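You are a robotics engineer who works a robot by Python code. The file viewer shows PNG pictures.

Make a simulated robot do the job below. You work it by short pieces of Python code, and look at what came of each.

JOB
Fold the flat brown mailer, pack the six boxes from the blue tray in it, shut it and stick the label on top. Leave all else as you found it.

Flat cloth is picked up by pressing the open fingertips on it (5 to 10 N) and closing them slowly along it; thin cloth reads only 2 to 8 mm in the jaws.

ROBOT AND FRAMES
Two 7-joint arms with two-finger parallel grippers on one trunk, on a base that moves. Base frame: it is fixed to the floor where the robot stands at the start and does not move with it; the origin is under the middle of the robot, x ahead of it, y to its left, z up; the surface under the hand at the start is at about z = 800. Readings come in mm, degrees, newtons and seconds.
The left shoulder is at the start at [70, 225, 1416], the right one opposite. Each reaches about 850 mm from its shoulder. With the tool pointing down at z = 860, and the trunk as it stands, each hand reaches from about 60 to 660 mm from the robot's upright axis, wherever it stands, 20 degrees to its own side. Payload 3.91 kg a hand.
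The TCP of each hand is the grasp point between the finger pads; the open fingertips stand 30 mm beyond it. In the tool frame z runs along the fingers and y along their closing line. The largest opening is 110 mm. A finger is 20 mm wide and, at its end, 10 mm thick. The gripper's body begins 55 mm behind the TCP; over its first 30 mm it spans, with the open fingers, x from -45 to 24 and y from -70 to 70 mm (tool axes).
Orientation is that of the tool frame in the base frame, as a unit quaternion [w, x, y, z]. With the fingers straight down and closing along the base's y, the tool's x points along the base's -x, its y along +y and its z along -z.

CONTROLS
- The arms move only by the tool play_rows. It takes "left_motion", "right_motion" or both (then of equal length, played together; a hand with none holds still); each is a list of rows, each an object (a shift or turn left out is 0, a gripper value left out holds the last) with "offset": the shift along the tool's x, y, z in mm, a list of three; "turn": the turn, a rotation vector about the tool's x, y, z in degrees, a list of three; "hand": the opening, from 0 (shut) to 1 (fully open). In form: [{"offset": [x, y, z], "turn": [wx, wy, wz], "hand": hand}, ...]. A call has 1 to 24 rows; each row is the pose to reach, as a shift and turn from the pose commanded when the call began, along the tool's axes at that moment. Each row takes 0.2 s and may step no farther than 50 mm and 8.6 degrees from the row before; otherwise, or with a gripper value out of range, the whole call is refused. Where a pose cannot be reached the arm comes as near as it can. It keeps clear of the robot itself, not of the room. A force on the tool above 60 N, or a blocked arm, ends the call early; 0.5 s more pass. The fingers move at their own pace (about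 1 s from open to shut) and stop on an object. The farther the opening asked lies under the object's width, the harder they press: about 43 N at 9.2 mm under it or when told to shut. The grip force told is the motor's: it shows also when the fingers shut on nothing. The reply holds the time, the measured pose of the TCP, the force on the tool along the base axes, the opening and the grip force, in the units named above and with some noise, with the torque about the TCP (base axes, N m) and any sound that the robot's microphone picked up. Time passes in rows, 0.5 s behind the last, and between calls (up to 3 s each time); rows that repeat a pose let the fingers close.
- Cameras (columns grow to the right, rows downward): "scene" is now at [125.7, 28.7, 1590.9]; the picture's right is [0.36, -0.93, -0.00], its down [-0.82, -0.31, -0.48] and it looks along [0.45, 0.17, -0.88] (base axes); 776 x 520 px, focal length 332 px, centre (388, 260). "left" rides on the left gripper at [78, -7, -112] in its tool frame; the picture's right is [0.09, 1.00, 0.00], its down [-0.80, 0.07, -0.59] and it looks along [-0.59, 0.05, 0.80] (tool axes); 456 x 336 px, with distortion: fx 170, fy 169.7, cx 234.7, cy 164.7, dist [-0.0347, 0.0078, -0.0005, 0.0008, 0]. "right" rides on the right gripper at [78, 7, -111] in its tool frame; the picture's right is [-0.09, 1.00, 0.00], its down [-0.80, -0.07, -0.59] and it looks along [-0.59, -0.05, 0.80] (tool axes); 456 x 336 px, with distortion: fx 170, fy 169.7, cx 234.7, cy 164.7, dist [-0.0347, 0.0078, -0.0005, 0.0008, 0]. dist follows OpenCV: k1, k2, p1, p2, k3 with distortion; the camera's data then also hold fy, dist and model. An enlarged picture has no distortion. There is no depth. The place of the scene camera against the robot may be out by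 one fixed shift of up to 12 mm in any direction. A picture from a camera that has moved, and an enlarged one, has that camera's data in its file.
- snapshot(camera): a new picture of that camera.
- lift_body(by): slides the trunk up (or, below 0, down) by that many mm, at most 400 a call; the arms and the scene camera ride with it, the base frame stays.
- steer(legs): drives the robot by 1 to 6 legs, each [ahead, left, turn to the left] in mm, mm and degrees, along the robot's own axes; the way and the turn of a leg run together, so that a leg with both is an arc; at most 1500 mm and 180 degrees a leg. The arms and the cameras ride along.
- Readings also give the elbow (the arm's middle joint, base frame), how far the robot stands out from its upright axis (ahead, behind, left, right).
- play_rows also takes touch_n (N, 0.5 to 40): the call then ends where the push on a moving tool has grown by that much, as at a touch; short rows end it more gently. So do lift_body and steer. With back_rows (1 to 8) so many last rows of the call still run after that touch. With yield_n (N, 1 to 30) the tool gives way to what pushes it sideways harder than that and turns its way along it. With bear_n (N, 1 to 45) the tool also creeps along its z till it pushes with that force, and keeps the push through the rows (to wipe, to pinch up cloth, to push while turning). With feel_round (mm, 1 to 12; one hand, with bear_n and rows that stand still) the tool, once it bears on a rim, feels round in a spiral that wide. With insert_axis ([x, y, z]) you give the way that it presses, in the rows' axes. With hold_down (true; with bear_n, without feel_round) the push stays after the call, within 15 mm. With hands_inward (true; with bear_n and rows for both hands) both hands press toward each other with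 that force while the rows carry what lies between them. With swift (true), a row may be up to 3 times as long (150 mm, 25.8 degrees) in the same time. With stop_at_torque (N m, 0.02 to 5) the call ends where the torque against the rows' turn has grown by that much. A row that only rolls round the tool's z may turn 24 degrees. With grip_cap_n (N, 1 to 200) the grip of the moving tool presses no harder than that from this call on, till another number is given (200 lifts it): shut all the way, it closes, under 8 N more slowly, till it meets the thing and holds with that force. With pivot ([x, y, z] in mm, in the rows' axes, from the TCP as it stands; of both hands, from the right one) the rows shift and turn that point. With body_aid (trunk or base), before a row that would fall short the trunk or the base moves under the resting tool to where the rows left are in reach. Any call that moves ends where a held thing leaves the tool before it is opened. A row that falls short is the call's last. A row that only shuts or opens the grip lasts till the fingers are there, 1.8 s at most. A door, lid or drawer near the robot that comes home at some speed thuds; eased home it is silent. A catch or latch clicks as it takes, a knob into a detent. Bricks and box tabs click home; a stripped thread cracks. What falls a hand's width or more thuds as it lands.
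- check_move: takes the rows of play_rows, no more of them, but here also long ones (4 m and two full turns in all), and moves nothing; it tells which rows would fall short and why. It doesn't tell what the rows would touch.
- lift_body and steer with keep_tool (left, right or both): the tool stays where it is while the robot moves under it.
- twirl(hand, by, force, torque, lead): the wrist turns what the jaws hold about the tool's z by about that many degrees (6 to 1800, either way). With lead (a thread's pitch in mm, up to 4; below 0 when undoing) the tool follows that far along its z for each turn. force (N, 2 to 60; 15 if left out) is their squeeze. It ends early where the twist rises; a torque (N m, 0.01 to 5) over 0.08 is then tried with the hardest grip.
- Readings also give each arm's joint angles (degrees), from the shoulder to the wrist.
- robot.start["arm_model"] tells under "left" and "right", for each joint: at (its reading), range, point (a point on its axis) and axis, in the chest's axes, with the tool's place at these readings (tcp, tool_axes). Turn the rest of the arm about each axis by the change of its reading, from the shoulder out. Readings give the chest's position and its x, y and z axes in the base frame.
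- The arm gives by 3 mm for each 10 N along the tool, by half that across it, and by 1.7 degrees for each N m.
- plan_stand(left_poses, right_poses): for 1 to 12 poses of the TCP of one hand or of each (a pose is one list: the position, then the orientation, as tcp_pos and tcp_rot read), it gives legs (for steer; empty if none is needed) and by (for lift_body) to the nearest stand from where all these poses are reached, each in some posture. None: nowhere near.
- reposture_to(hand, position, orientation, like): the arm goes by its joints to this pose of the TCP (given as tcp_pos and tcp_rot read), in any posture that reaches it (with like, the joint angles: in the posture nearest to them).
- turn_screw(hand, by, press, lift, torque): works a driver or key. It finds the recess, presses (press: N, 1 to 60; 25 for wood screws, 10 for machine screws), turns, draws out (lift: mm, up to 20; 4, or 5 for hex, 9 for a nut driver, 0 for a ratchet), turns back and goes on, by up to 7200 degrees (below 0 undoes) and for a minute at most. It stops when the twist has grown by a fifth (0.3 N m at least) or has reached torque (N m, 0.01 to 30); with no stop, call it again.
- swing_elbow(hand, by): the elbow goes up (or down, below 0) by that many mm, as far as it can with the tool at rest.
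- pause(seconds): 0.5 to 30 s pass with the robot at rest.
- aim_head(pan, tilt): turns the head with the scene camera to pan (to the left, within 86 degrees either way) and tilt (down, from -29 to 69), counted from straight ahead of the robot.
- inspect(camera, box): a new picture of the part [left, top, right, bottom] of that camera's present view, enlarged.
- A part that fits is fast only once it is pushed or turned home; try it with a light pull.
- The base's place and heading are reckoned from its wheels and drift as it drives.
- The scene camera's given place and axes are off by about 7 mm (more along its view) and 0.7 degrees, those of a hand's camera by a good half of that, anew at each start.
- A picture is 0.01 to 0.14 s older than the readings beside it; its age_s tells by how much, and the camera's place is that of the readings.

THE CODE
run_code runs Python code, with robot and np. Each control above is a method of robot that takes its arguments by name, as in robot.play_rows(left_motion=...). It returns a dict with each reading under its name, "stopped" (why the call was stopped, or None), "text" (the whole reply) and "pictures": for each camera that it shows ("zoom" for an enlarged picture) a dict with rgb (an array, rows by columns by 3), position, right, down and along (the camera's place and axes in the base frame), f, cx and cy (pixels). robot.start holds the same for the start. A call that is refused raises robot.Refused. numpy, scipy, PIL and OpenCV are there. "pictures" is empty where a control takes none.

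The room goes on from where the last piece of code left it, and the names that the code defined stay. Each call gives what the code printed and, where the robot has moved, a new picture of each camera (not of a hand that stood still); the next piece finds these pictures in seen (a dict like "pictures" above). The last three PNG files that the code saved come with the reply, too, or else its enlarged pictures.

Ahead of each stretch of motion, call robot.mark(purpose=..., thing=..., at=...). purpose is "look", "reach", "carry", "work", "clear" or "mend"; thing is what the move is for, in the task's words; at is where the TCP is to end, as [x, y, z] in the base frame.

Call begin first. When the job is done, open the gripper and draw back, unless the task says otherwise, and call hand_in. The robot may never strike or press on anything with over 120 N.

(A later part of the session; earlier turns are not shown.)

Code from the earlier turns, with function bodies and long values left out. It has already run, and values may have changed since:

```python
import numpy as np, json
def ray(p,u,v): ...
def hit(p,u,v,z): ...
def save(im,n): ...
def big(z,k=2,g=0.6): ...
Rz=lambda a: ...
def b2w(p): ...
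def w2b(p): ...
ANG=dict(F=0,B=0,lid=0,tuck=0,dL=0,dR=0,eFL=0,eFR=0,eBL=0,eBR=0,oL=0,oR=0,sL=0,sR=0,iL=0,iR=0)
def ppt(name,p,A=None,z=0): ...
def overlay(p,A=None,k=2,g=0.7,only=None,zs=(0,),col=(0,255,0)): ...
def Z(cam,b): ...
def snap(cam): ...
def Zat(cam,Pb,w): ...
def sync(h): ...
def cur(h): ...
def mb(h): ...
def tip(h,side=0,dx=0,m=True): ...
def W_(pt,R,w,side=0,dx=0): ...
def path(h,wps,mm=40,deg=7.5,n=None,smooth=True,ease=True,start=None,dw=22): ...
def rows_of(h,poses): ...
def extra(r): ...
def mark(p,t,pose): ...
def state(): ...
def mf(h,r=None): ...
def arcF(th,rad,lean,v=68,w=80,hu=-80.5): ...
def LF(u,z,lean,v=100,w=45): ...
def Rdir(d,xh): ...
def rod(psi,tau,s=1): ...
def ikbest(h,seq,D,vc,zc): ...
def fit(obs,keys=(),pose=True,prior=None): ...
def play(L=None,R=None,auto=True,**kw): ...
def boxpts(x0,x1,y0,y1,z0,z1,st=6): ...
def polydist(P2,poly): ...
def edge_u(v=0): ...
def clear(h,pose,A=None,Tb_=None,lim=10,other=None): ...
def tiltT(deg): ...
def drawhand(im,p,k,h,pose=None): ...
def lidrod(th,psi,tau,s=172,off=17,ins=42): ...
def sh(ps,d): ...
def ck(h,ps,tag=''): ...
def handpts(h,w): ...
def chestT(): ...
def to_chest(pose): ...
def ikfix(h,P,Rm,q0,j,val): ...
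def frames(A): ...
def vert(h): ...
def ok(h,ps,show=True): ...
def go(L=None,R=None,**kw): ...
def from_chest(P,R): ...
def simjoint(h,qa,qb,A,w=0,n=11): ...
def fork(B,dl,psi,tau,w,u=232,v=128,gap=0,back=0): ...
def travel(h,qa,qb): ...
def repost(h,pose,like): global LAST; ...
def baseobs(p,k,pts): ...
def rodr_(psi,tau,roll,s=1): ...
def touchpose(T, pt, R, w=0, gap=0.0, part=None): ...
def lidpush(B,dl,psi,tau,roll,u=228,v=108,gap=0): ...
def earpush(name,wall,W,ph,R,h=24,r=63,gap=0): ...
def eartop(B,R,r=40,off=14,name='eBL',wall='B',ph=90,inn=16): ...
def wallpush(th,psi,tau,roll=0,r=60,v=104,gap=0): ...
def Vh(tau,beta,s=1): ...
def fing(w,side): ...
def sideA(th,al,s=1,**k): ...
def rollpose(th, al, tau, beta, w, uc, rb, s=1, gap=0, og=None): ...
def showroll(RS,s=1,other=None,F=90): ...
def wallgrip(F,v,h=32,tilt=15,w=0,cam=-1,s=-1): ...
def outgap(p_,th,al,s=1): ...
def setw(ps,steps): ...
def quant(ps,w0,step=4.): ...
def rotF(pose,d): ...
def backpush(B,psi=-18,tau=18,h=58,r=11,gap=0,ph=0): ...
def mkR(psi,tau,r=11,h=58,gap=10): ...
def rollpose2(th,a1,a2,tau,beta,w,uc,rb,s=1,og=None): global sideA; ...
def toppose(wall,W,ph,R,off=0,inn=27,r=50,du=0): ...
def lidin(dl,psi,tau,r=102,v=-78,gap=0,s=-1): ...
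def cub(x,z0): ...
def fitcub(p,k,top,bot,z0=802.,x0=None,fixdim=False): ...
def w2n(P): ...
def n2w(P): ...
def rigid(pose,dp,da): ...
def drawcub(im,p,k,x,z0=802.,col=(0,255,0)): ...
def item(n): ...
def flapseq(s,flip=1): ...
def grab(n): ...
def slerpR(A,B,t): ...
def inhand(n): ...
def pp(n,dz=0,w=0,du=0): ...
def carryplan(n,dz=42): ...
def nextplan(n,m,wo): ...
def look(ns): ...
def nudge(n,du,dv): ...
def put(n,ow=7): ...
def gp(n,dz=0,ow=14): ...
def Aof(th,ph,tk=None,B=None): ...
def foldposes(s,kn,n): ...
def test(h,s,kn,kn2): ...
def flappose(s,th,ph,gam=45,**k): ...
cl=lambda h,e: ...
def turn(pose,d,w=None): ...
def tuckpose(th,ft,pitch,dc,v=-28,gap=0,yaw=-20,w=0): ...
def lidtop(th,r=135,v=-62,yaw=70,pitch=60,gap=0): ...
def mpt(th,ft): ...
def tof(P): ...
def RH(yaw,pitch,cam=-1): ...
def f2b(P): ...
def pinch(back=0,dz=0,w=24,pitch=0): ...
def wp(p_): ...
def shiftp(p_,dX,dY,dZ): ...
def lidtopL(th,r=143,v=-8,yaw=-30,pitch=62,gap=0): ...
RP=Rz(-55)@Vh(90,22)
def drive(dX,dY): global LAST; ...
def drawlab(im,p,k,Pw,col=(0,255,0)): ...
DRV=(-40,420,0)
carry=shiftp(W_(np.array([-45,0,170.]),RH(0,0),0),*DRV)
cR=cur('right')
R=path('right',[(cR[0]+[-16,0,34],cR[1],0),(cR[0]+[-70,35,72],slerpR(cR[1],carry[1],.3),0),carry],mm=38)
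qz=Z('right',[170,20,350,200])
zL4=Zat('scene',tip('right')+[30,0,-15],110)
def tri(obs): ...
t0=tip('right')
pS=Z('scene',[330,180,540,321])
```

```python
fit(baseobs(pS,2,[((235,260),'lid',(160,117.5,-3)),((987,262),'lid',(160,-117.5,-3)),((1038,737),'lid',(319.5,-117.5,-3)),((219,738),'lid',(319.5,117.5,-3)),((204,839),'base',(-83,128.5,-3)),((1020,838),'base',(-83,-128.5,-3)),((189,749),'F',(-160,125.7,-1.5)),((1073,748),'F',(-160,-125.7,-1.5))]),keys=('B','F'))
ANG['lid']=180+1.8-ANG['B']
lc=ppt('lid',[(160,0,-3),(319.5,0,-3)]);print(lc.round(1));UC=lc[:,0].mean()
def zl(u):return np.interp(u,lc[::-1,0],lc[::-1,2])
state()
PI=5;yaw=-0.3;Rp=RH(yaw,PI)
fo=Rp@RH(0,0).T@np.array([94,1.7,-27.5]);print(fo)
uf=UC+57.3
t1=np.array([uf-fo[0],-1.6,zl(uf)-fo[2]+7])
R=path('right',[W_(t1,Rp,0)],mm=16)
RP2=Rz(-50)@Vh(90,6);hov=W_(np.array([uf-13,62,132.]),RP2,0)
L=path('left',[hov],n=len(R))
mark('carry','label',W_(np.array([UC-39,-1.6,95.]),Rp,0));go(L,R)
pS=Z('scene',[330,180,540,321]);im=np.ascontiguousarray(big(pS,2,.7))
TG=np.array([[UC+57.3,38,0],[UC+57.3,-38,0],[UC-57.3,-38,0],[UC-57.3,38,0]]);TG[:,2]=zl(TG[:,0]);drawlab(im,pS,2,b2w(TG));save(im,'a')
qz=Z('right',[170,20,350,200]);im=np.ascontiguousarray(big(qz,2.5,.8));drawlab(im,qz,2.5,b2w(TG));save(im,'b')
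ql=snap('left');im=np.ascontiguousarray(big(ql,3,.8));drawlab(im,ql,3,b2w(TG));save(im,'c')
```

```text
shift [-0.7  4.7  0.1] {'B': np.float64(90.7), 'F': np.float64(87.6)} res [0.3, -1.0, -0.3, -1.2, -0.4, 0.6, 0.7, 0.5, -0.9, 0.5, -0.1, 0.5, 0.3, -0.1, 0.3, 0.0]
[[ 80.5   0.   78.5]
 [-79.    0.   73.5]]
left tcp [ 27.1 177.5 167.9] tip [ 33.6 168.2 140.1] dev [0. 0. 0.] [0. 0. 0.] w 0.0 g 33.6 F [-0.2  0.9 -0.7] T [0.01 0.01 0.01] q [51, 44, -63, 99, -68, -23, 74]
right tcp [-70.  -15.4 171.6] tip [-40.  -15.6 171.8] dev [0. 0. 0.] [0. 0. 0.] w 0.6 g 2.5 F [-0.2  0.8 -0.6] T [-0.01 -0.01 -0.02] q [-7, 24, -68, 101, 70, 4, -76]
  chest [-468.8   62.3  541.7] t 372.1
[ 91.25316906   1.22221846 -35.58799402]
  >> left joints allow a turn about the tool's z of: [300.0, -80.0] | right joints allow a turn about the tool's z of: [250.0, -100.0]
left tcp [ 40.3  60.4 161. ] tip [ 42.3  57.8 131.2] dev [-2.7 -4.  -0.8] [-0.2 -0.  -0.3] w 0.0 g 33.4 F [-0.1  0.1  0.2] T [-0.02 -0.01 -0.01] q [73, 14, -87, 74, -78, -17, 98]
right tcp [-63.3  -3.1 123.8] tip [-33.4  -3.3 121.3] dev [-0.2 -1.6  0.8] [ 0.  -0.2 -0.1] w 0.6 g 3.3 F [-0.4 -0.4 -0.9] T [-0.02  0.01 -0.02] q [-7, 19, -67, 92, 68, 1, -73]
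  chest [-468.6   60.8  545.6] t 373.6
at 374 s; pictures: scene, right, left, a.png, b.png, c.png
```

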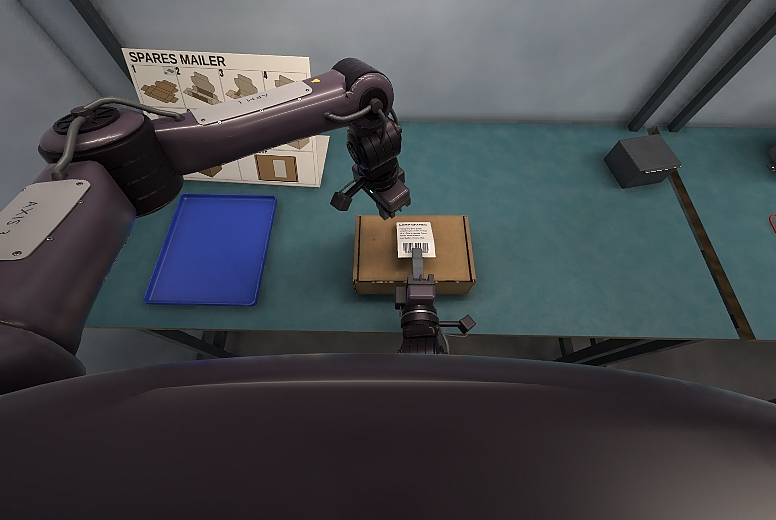

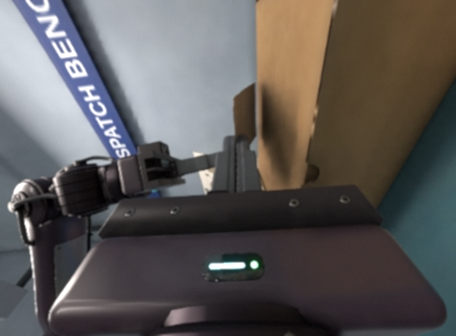

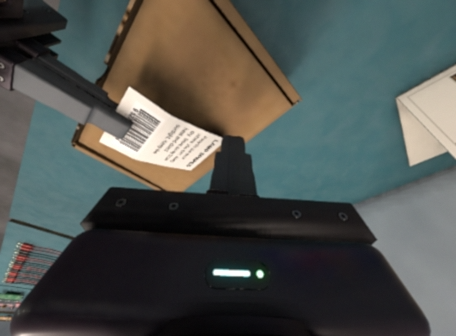

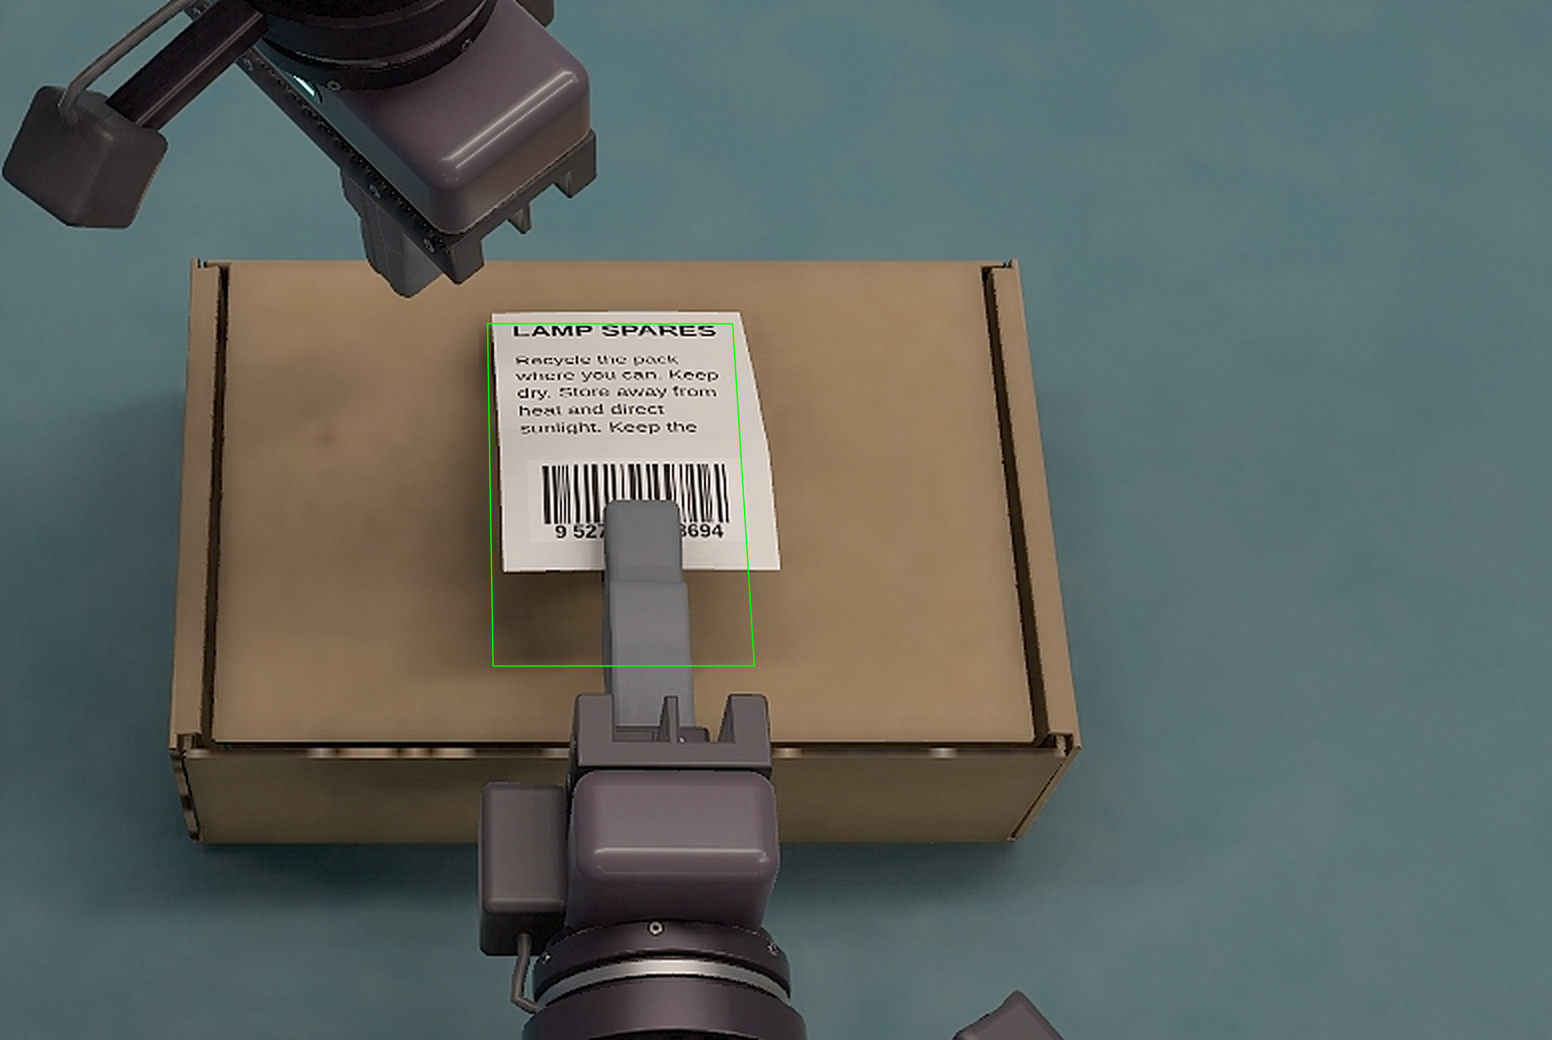

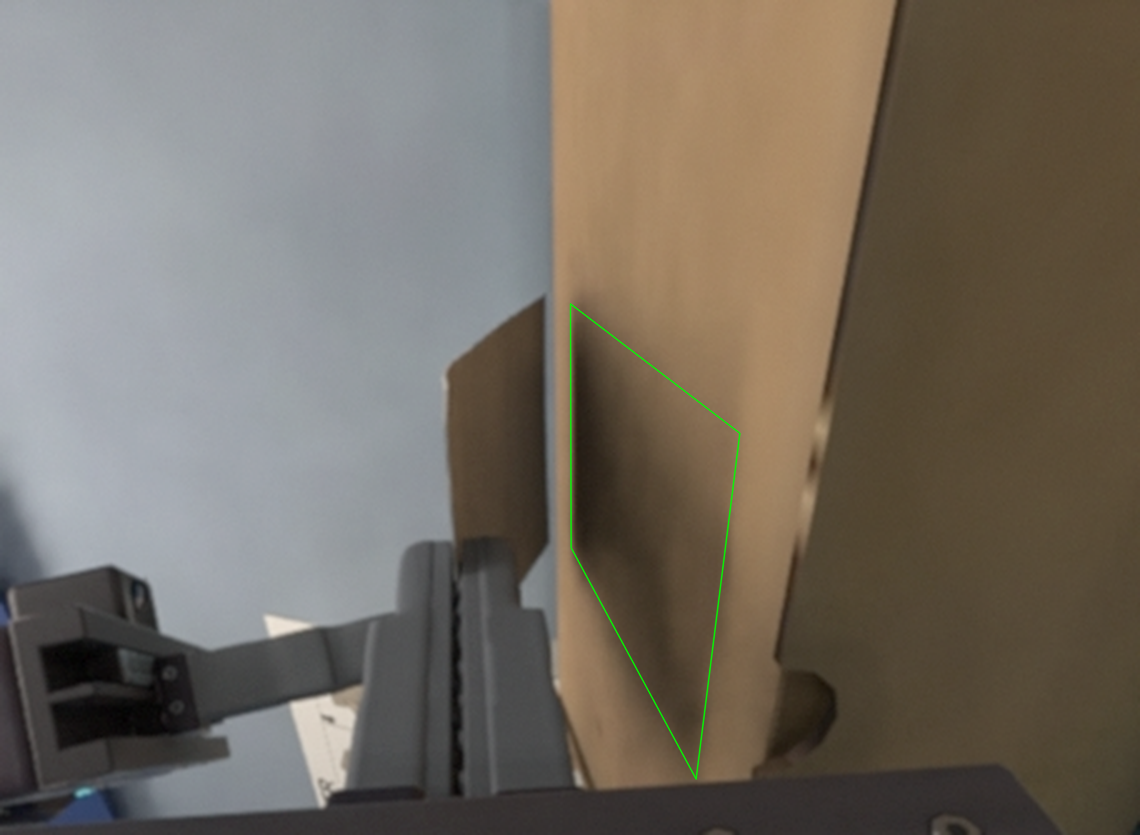

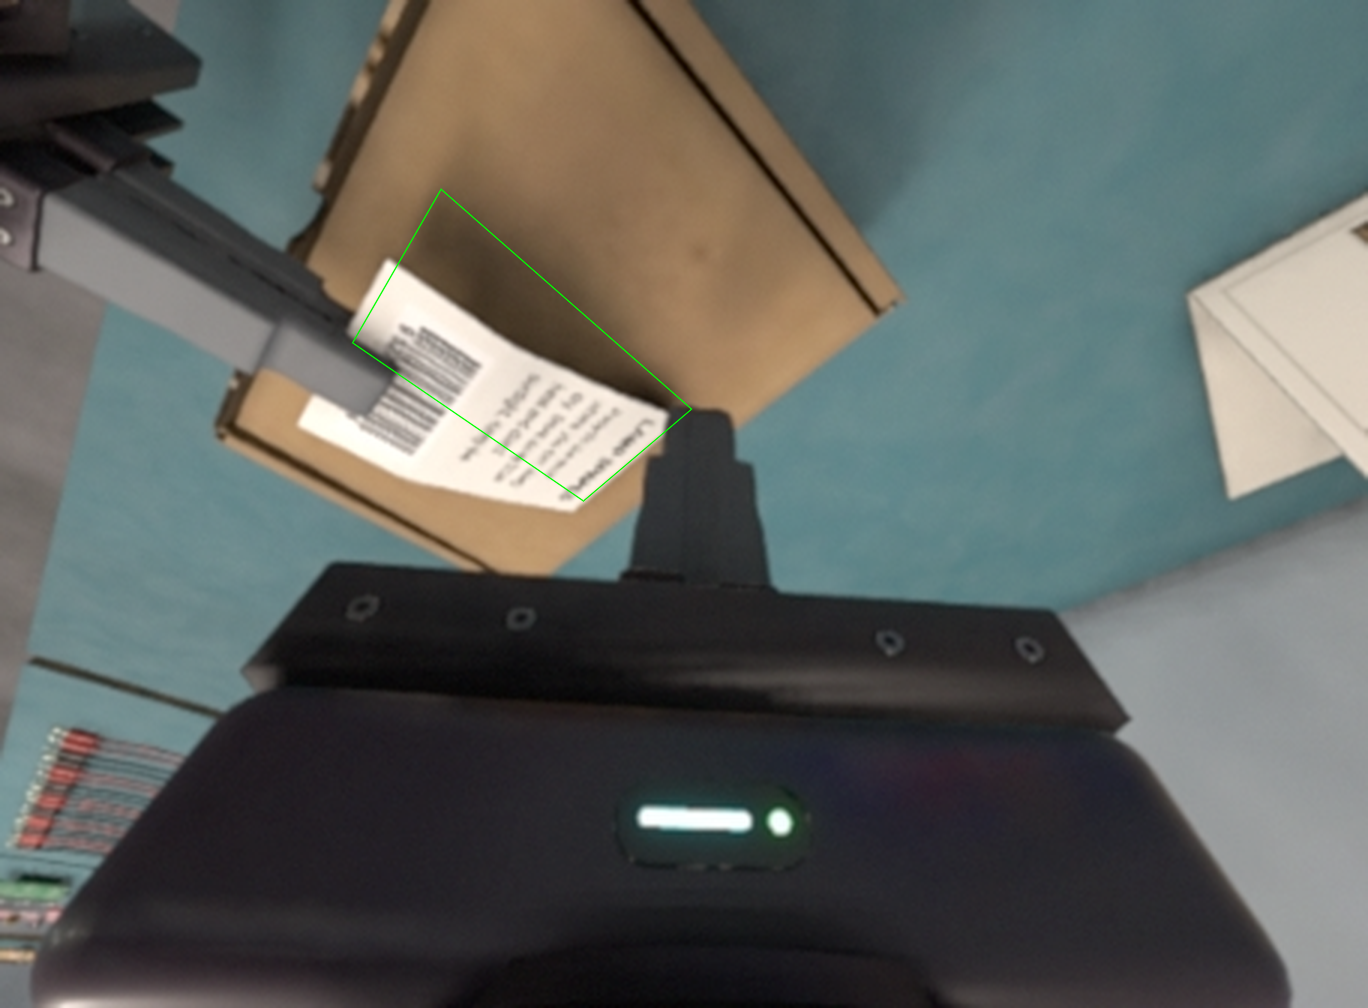

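```python
R=[W_(np.array([u,-1.6,z]),Rp,0) for u,z in[(-33,117),(-33,112.5),(-35.2,106),(-36.8,99.5),(-37.4,95.3)]]
pL=W_(np.array([44,0,zl(44)-2.0]),RP2,0)
L=path('left',[W_(np.array([44,14,112.]),RP2,0),W_(np.array([44,0,92.]),RP2,0)],n=5)+[W_(np.array([44,0,z]),RP2,0) for z in(84,79)]+[pL]
mark('work','label',pL);go(L,R,auto=False)
pS=Z('scene',[330,180,540,321]);im=np.ascontiguousarray(big(pS,2,.7));drawlab(im,pS,2,b2w(TG));save(im,'a')
qz=Z('right',[170,20,350,200]);save(big(qz,2.5,.8),'b')
ql=snap('left');im=np.ascontiguousarray(big(ql,3,.8));drawlab(im,ql,3,b2w(TG));save(im,'c')
```

```text
>> left joints allow a turn about the tool's z of: [300.0, -130.0] | right joints allow a turn about the tool's z of: [230.0, -110.0]
left tcp [ 42.9   4.1 108.3] tip [44.9  1.7 78.5] dev [1.  1.7 3.1] [0.  0.2 0.1] w 0.0 g 32.7 F [-3.3  1.4  6.2] T [0.1  0.06 0.02] q [73, 0, -98, 58, -68, -11, 97]
right tcp [-66.2  -2.5  96.4] tip [-36.4  -2.7  93.6] dev [ 1.  -1.  -1.5] [-0.2  0.4 -0.1] w 0.6 g 2.5 F [ 2.8  0.6 -0.9] T [-0.01 -0.01  0.  ] q [-7, 17, -67, 86, 67, 3, -69]
  chest [-468.5   61.4  545.1] t 375.4
at 375 s; pictures: scene, right, left, a.png, b.png, c.png
```

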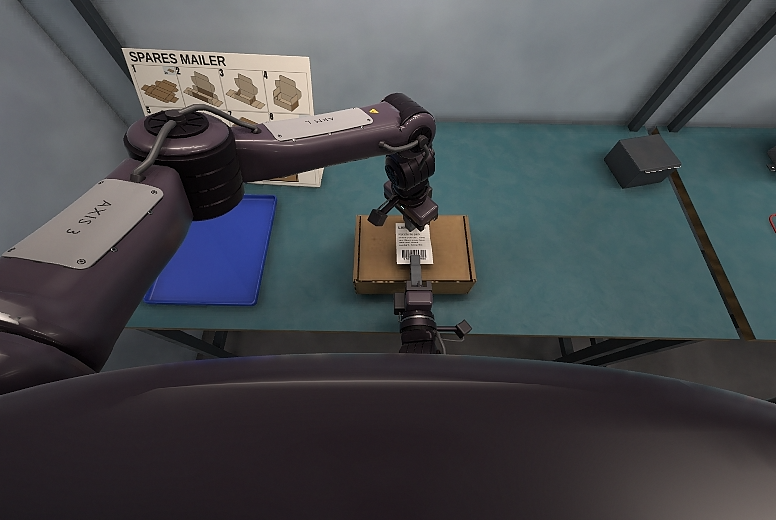

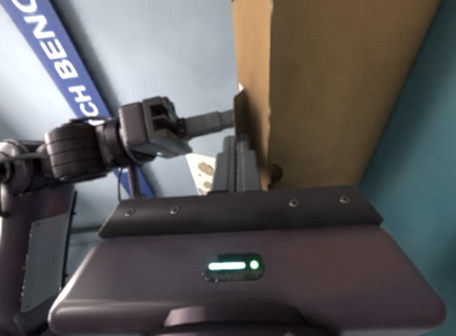

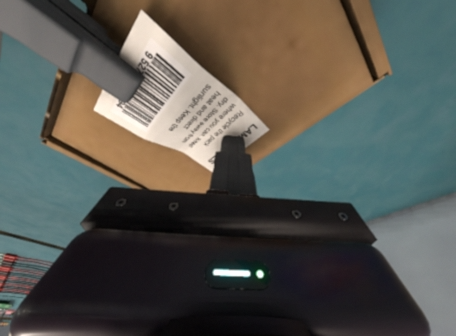

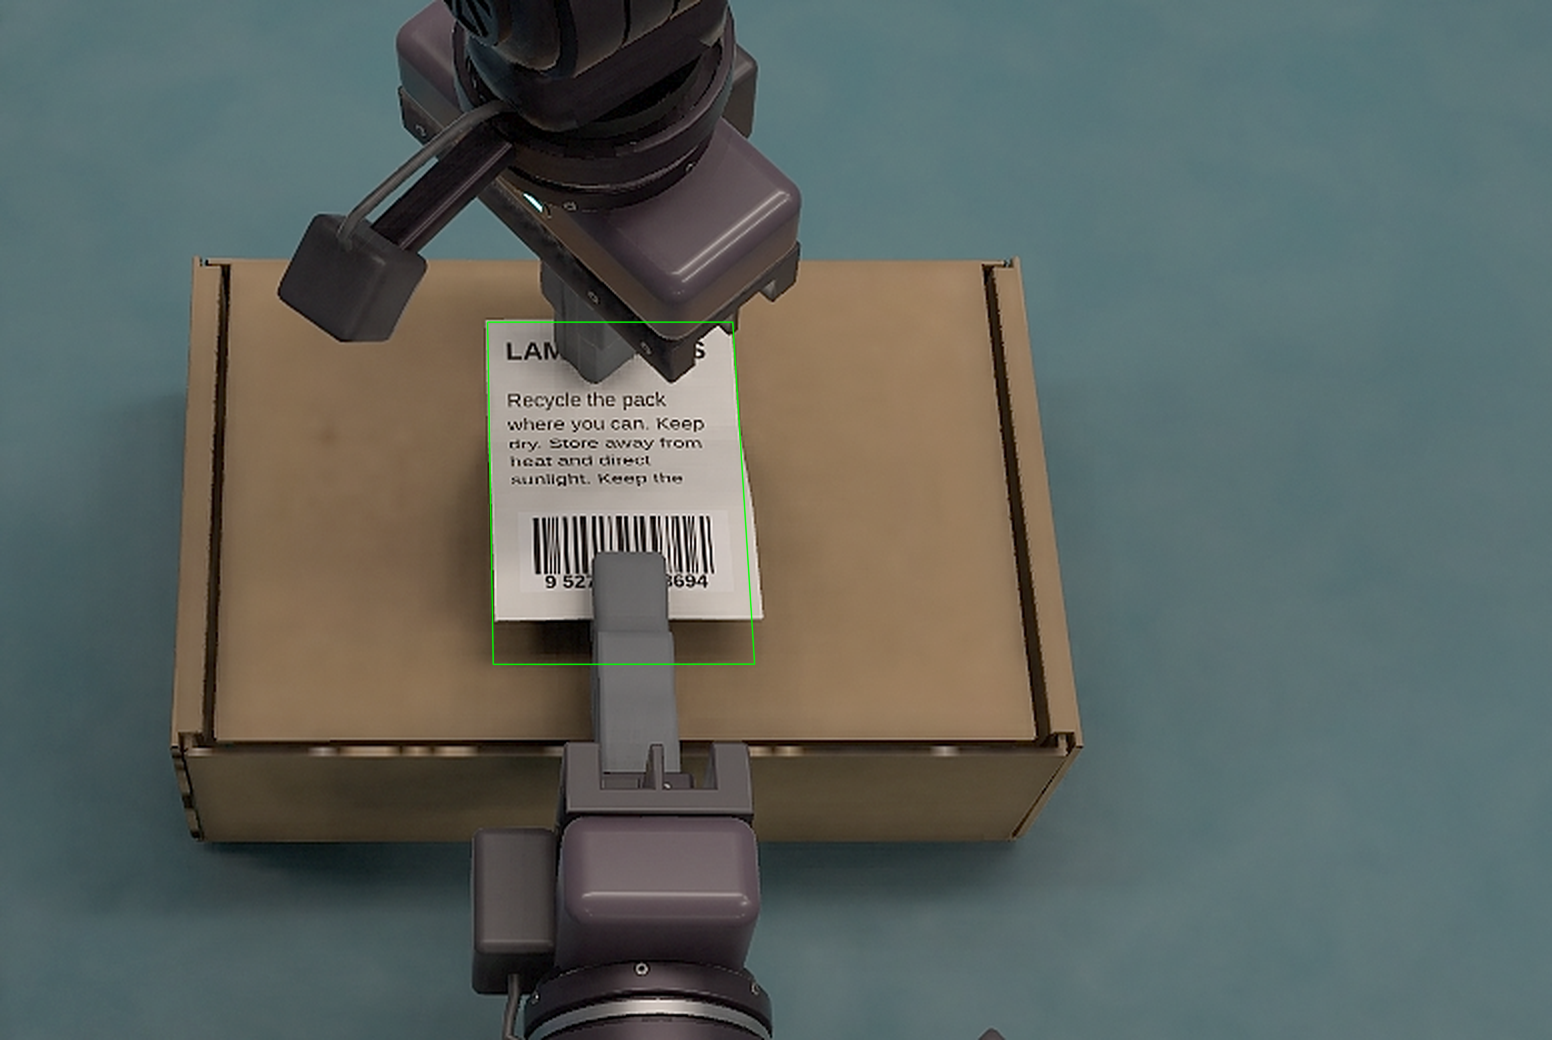

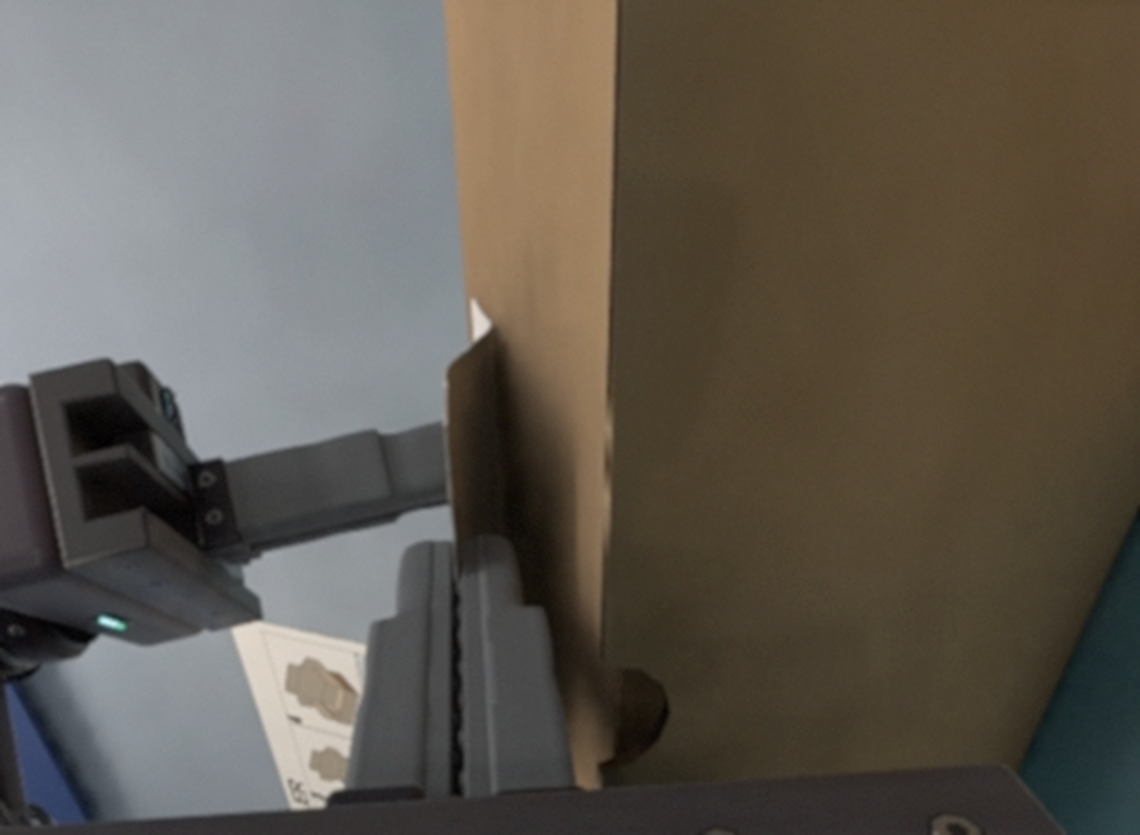

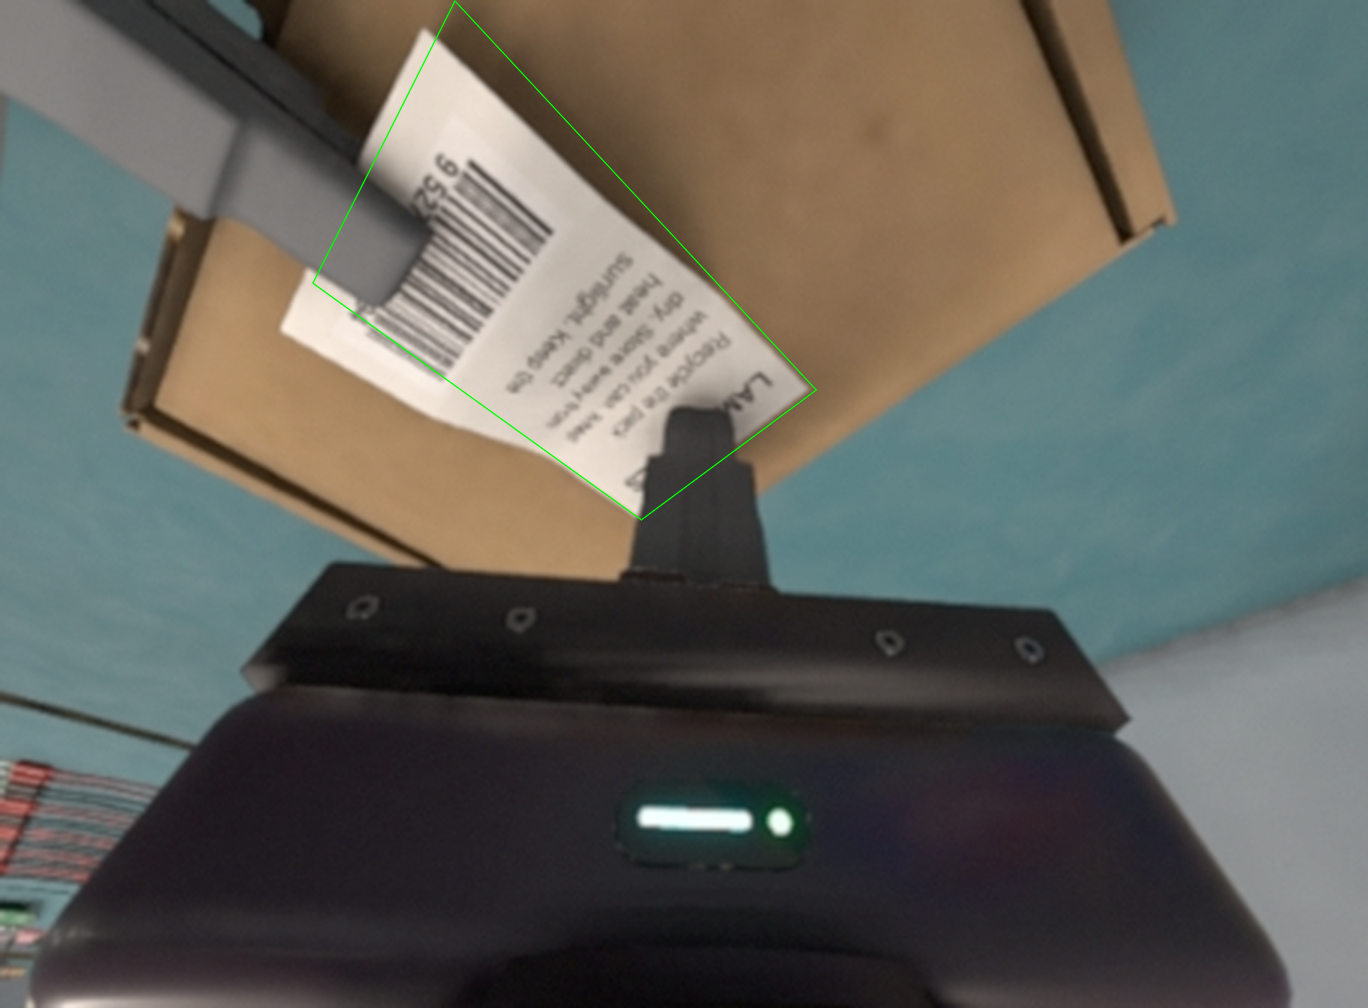

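```python
cR=cur('right');t0=tip('right',m=False)
R=[W_(t0+[0,0,3],Rp,8)]*3+[W_(t0+[-a,0,3+a*.06],Rp,8) for a in(6,16,30,44)]
mark('clear','label',R[-1]);go(R=R,auto=False);sync('right')
pS=Z('scene',[330,180,540,321]);im=np.ascontiguousarray(big(pS,2,.7));drawlab(im,pS,2,b2w(TG));save(im,'a')
qz=Z('right',[170,20,350,200]);save(big(qz,2.5,.8),'b')
ql=snap('left');save(big(ql,3,.8),'c')
```

```text
>> right joints allow a turn about the tool's z of: [250.0, -100.0]
left tcp [ 43.    3.9 108.3] tip [45.   1.6 78.5] dev [1.  1.5 3.1] [0.1 0.1 0.1] w 0.0 g 33.3 F [-1.1 -0.7  7.3] T [ 0.03 -0.   -0.03] q [73, 0, -98, 57, -68, -11, 97]
right tcp [-111.6   -1.4  102.3] tip [-81.7  -1.6  99.7] dev [-0.3  0.  -1.3] [-0.1 -0.1 -0.1] w 8.8 g 0.0 F [-0.5  0.4  0.7] T [ 0.02  0.   -0.01] q [-14, 18, -66, 90, 69, 8, -72]
  chest [-469.5   60.5  543.6] t 377.8
at 378 s; pictures: scene, right, a.png, b.png, c.png
```

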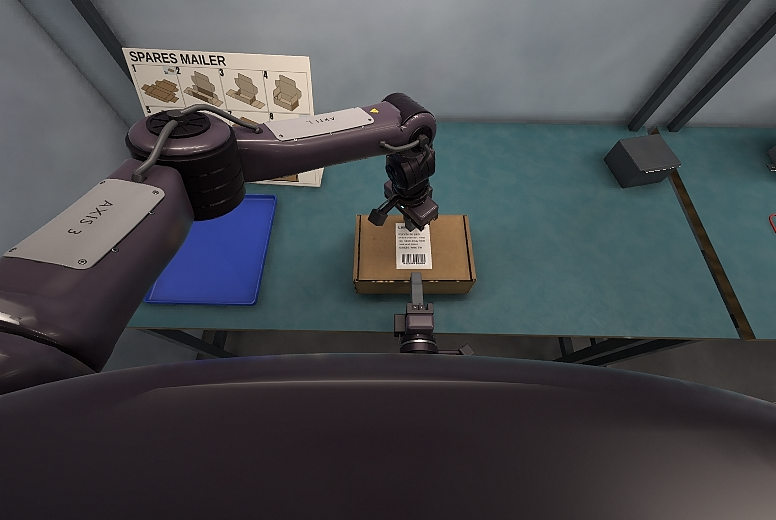

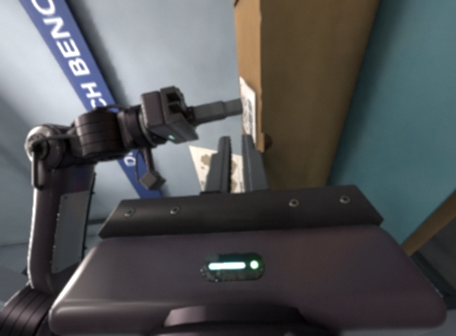

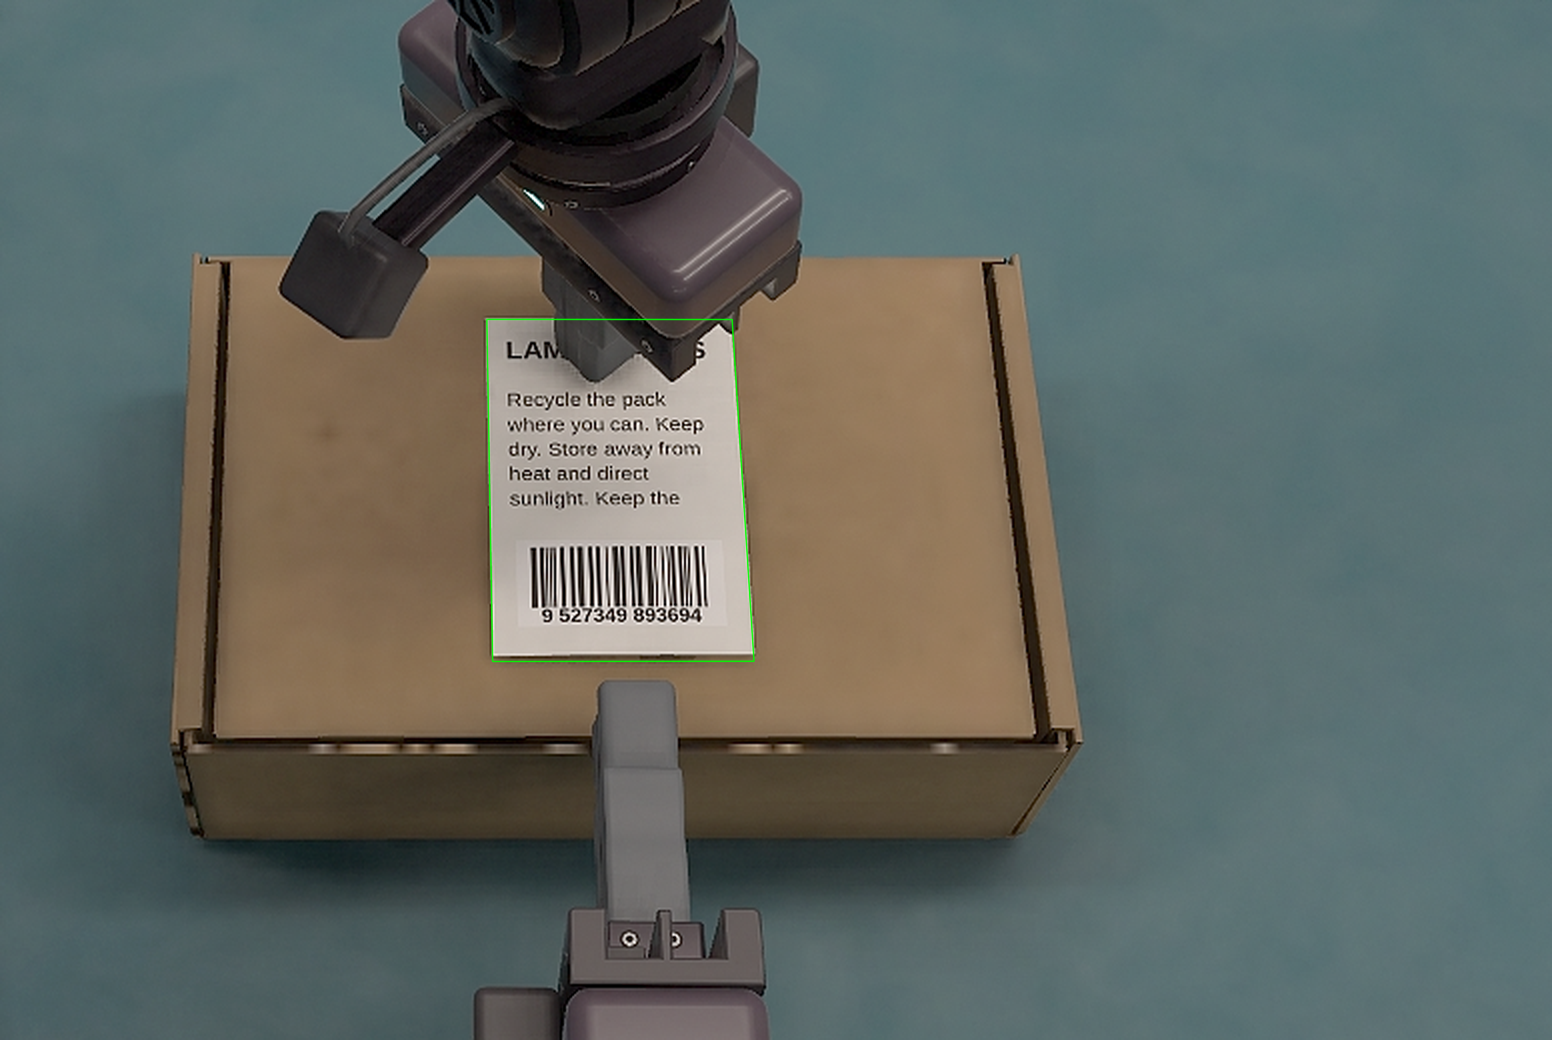

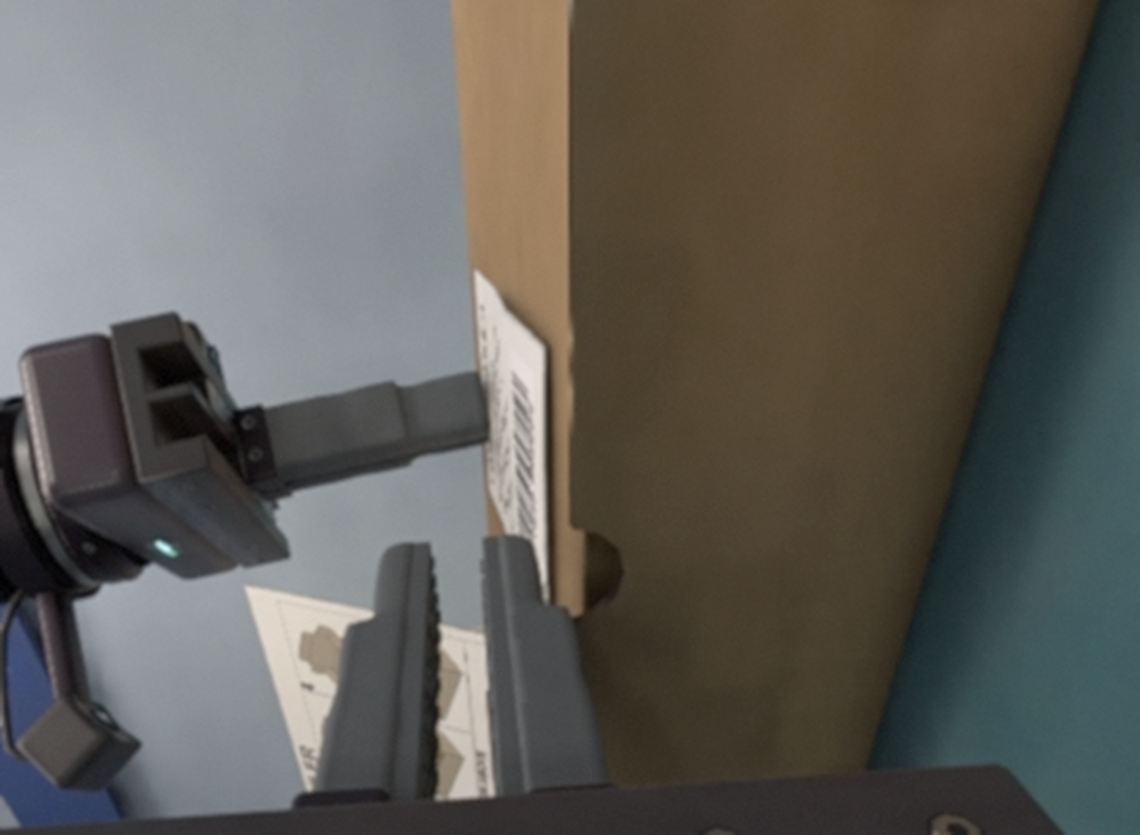

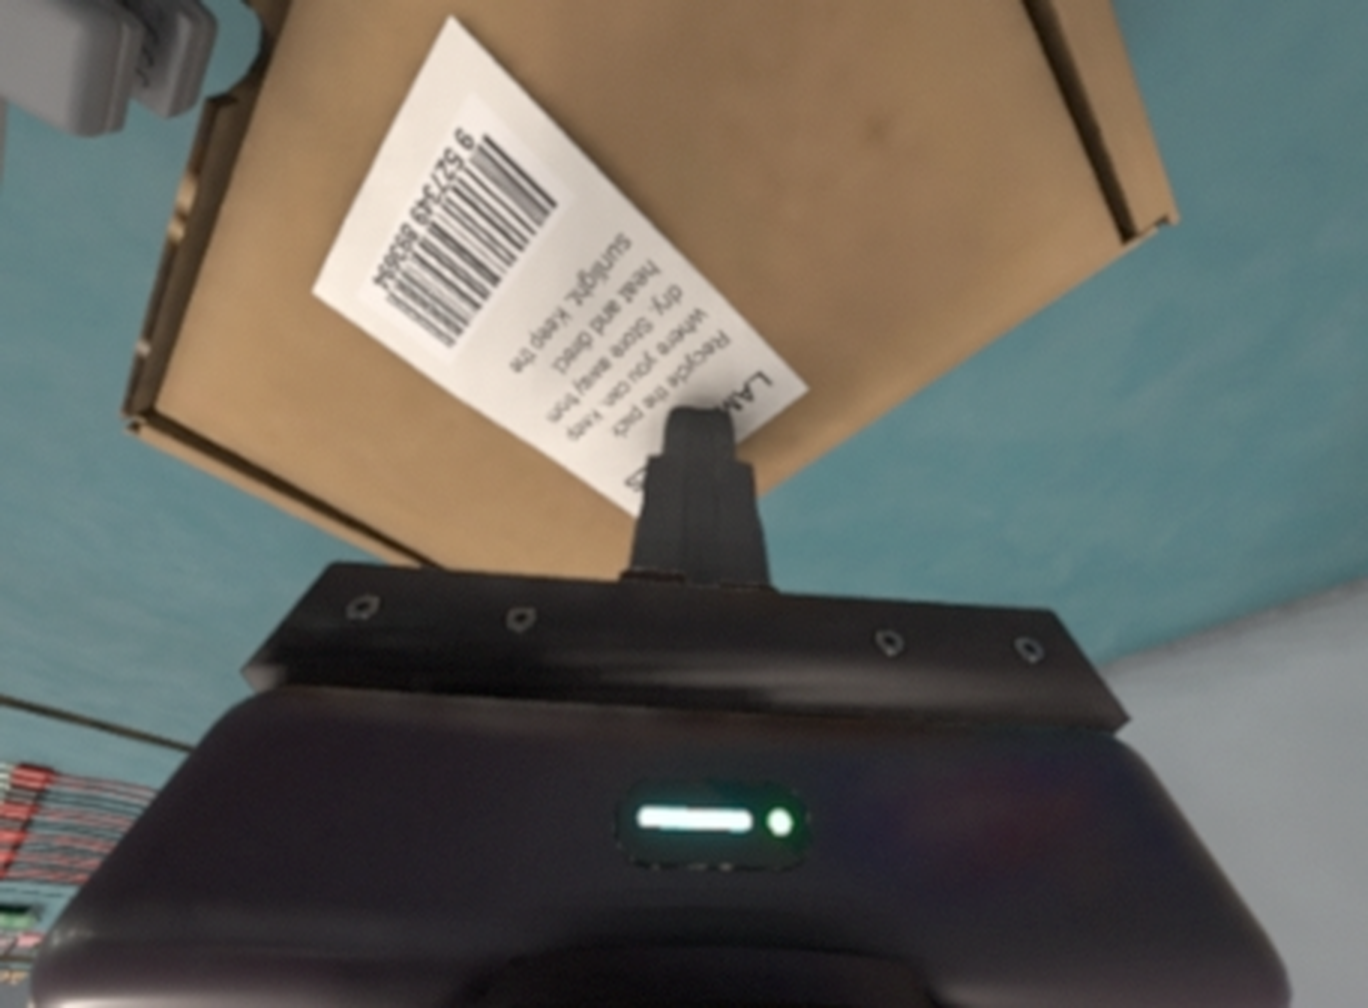

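```python
def wz(u,v=0,d=1.6):return W_(np.array([u,v,zl(u)-d]),RP2,0)
L=[wz(u) for u in(40,31,22,13,4,-5)]
print(ok('left',L+[wz(-52)]))
mark('work','label',wz(-50));go(L,auto=False)
pS=Z('scene',[330,180,540,321]);im=np.ascontiguousarray(big(pS,1.5,.7));drawlab(im,pS,1.5,b2w(TG));save(im,'a')
qz=Z('right',[215,60,305,170]);save(big(qz,2.5,.8),'b')
```

```text
True
  >> left joints allow a turn about the tool's z of: [310.0, -80.0]
left tcp [ -4.3   4.  107.4] tip [-2.2  1.7 77.6] dev [2.7 1.6 3.4] [ 0.2 -0.1  0.2] w 0.0 g 32.8 F [ 2.5 -0.4  5. ] T [ 0.04 -0.07  0.  ] q [71, 4, -97, 71, -70, -17, 105]
right tcp [-111.3   -1.4  102.2] tip [-81.4  -1.7  99.6] dev [ 0.3 -0.  -0.1] [0. 0. 0.] w 8.8 g 0.1 F [0.1 0.  0.3] T [-0.01 -0.02 -0.03] q [-14, 18, -66, 90, 69, 9, -72]
  chest [-468.4   62.3  544.1] t 379.4
at 379 s; pictures: scene, left, a.png, b.png
```

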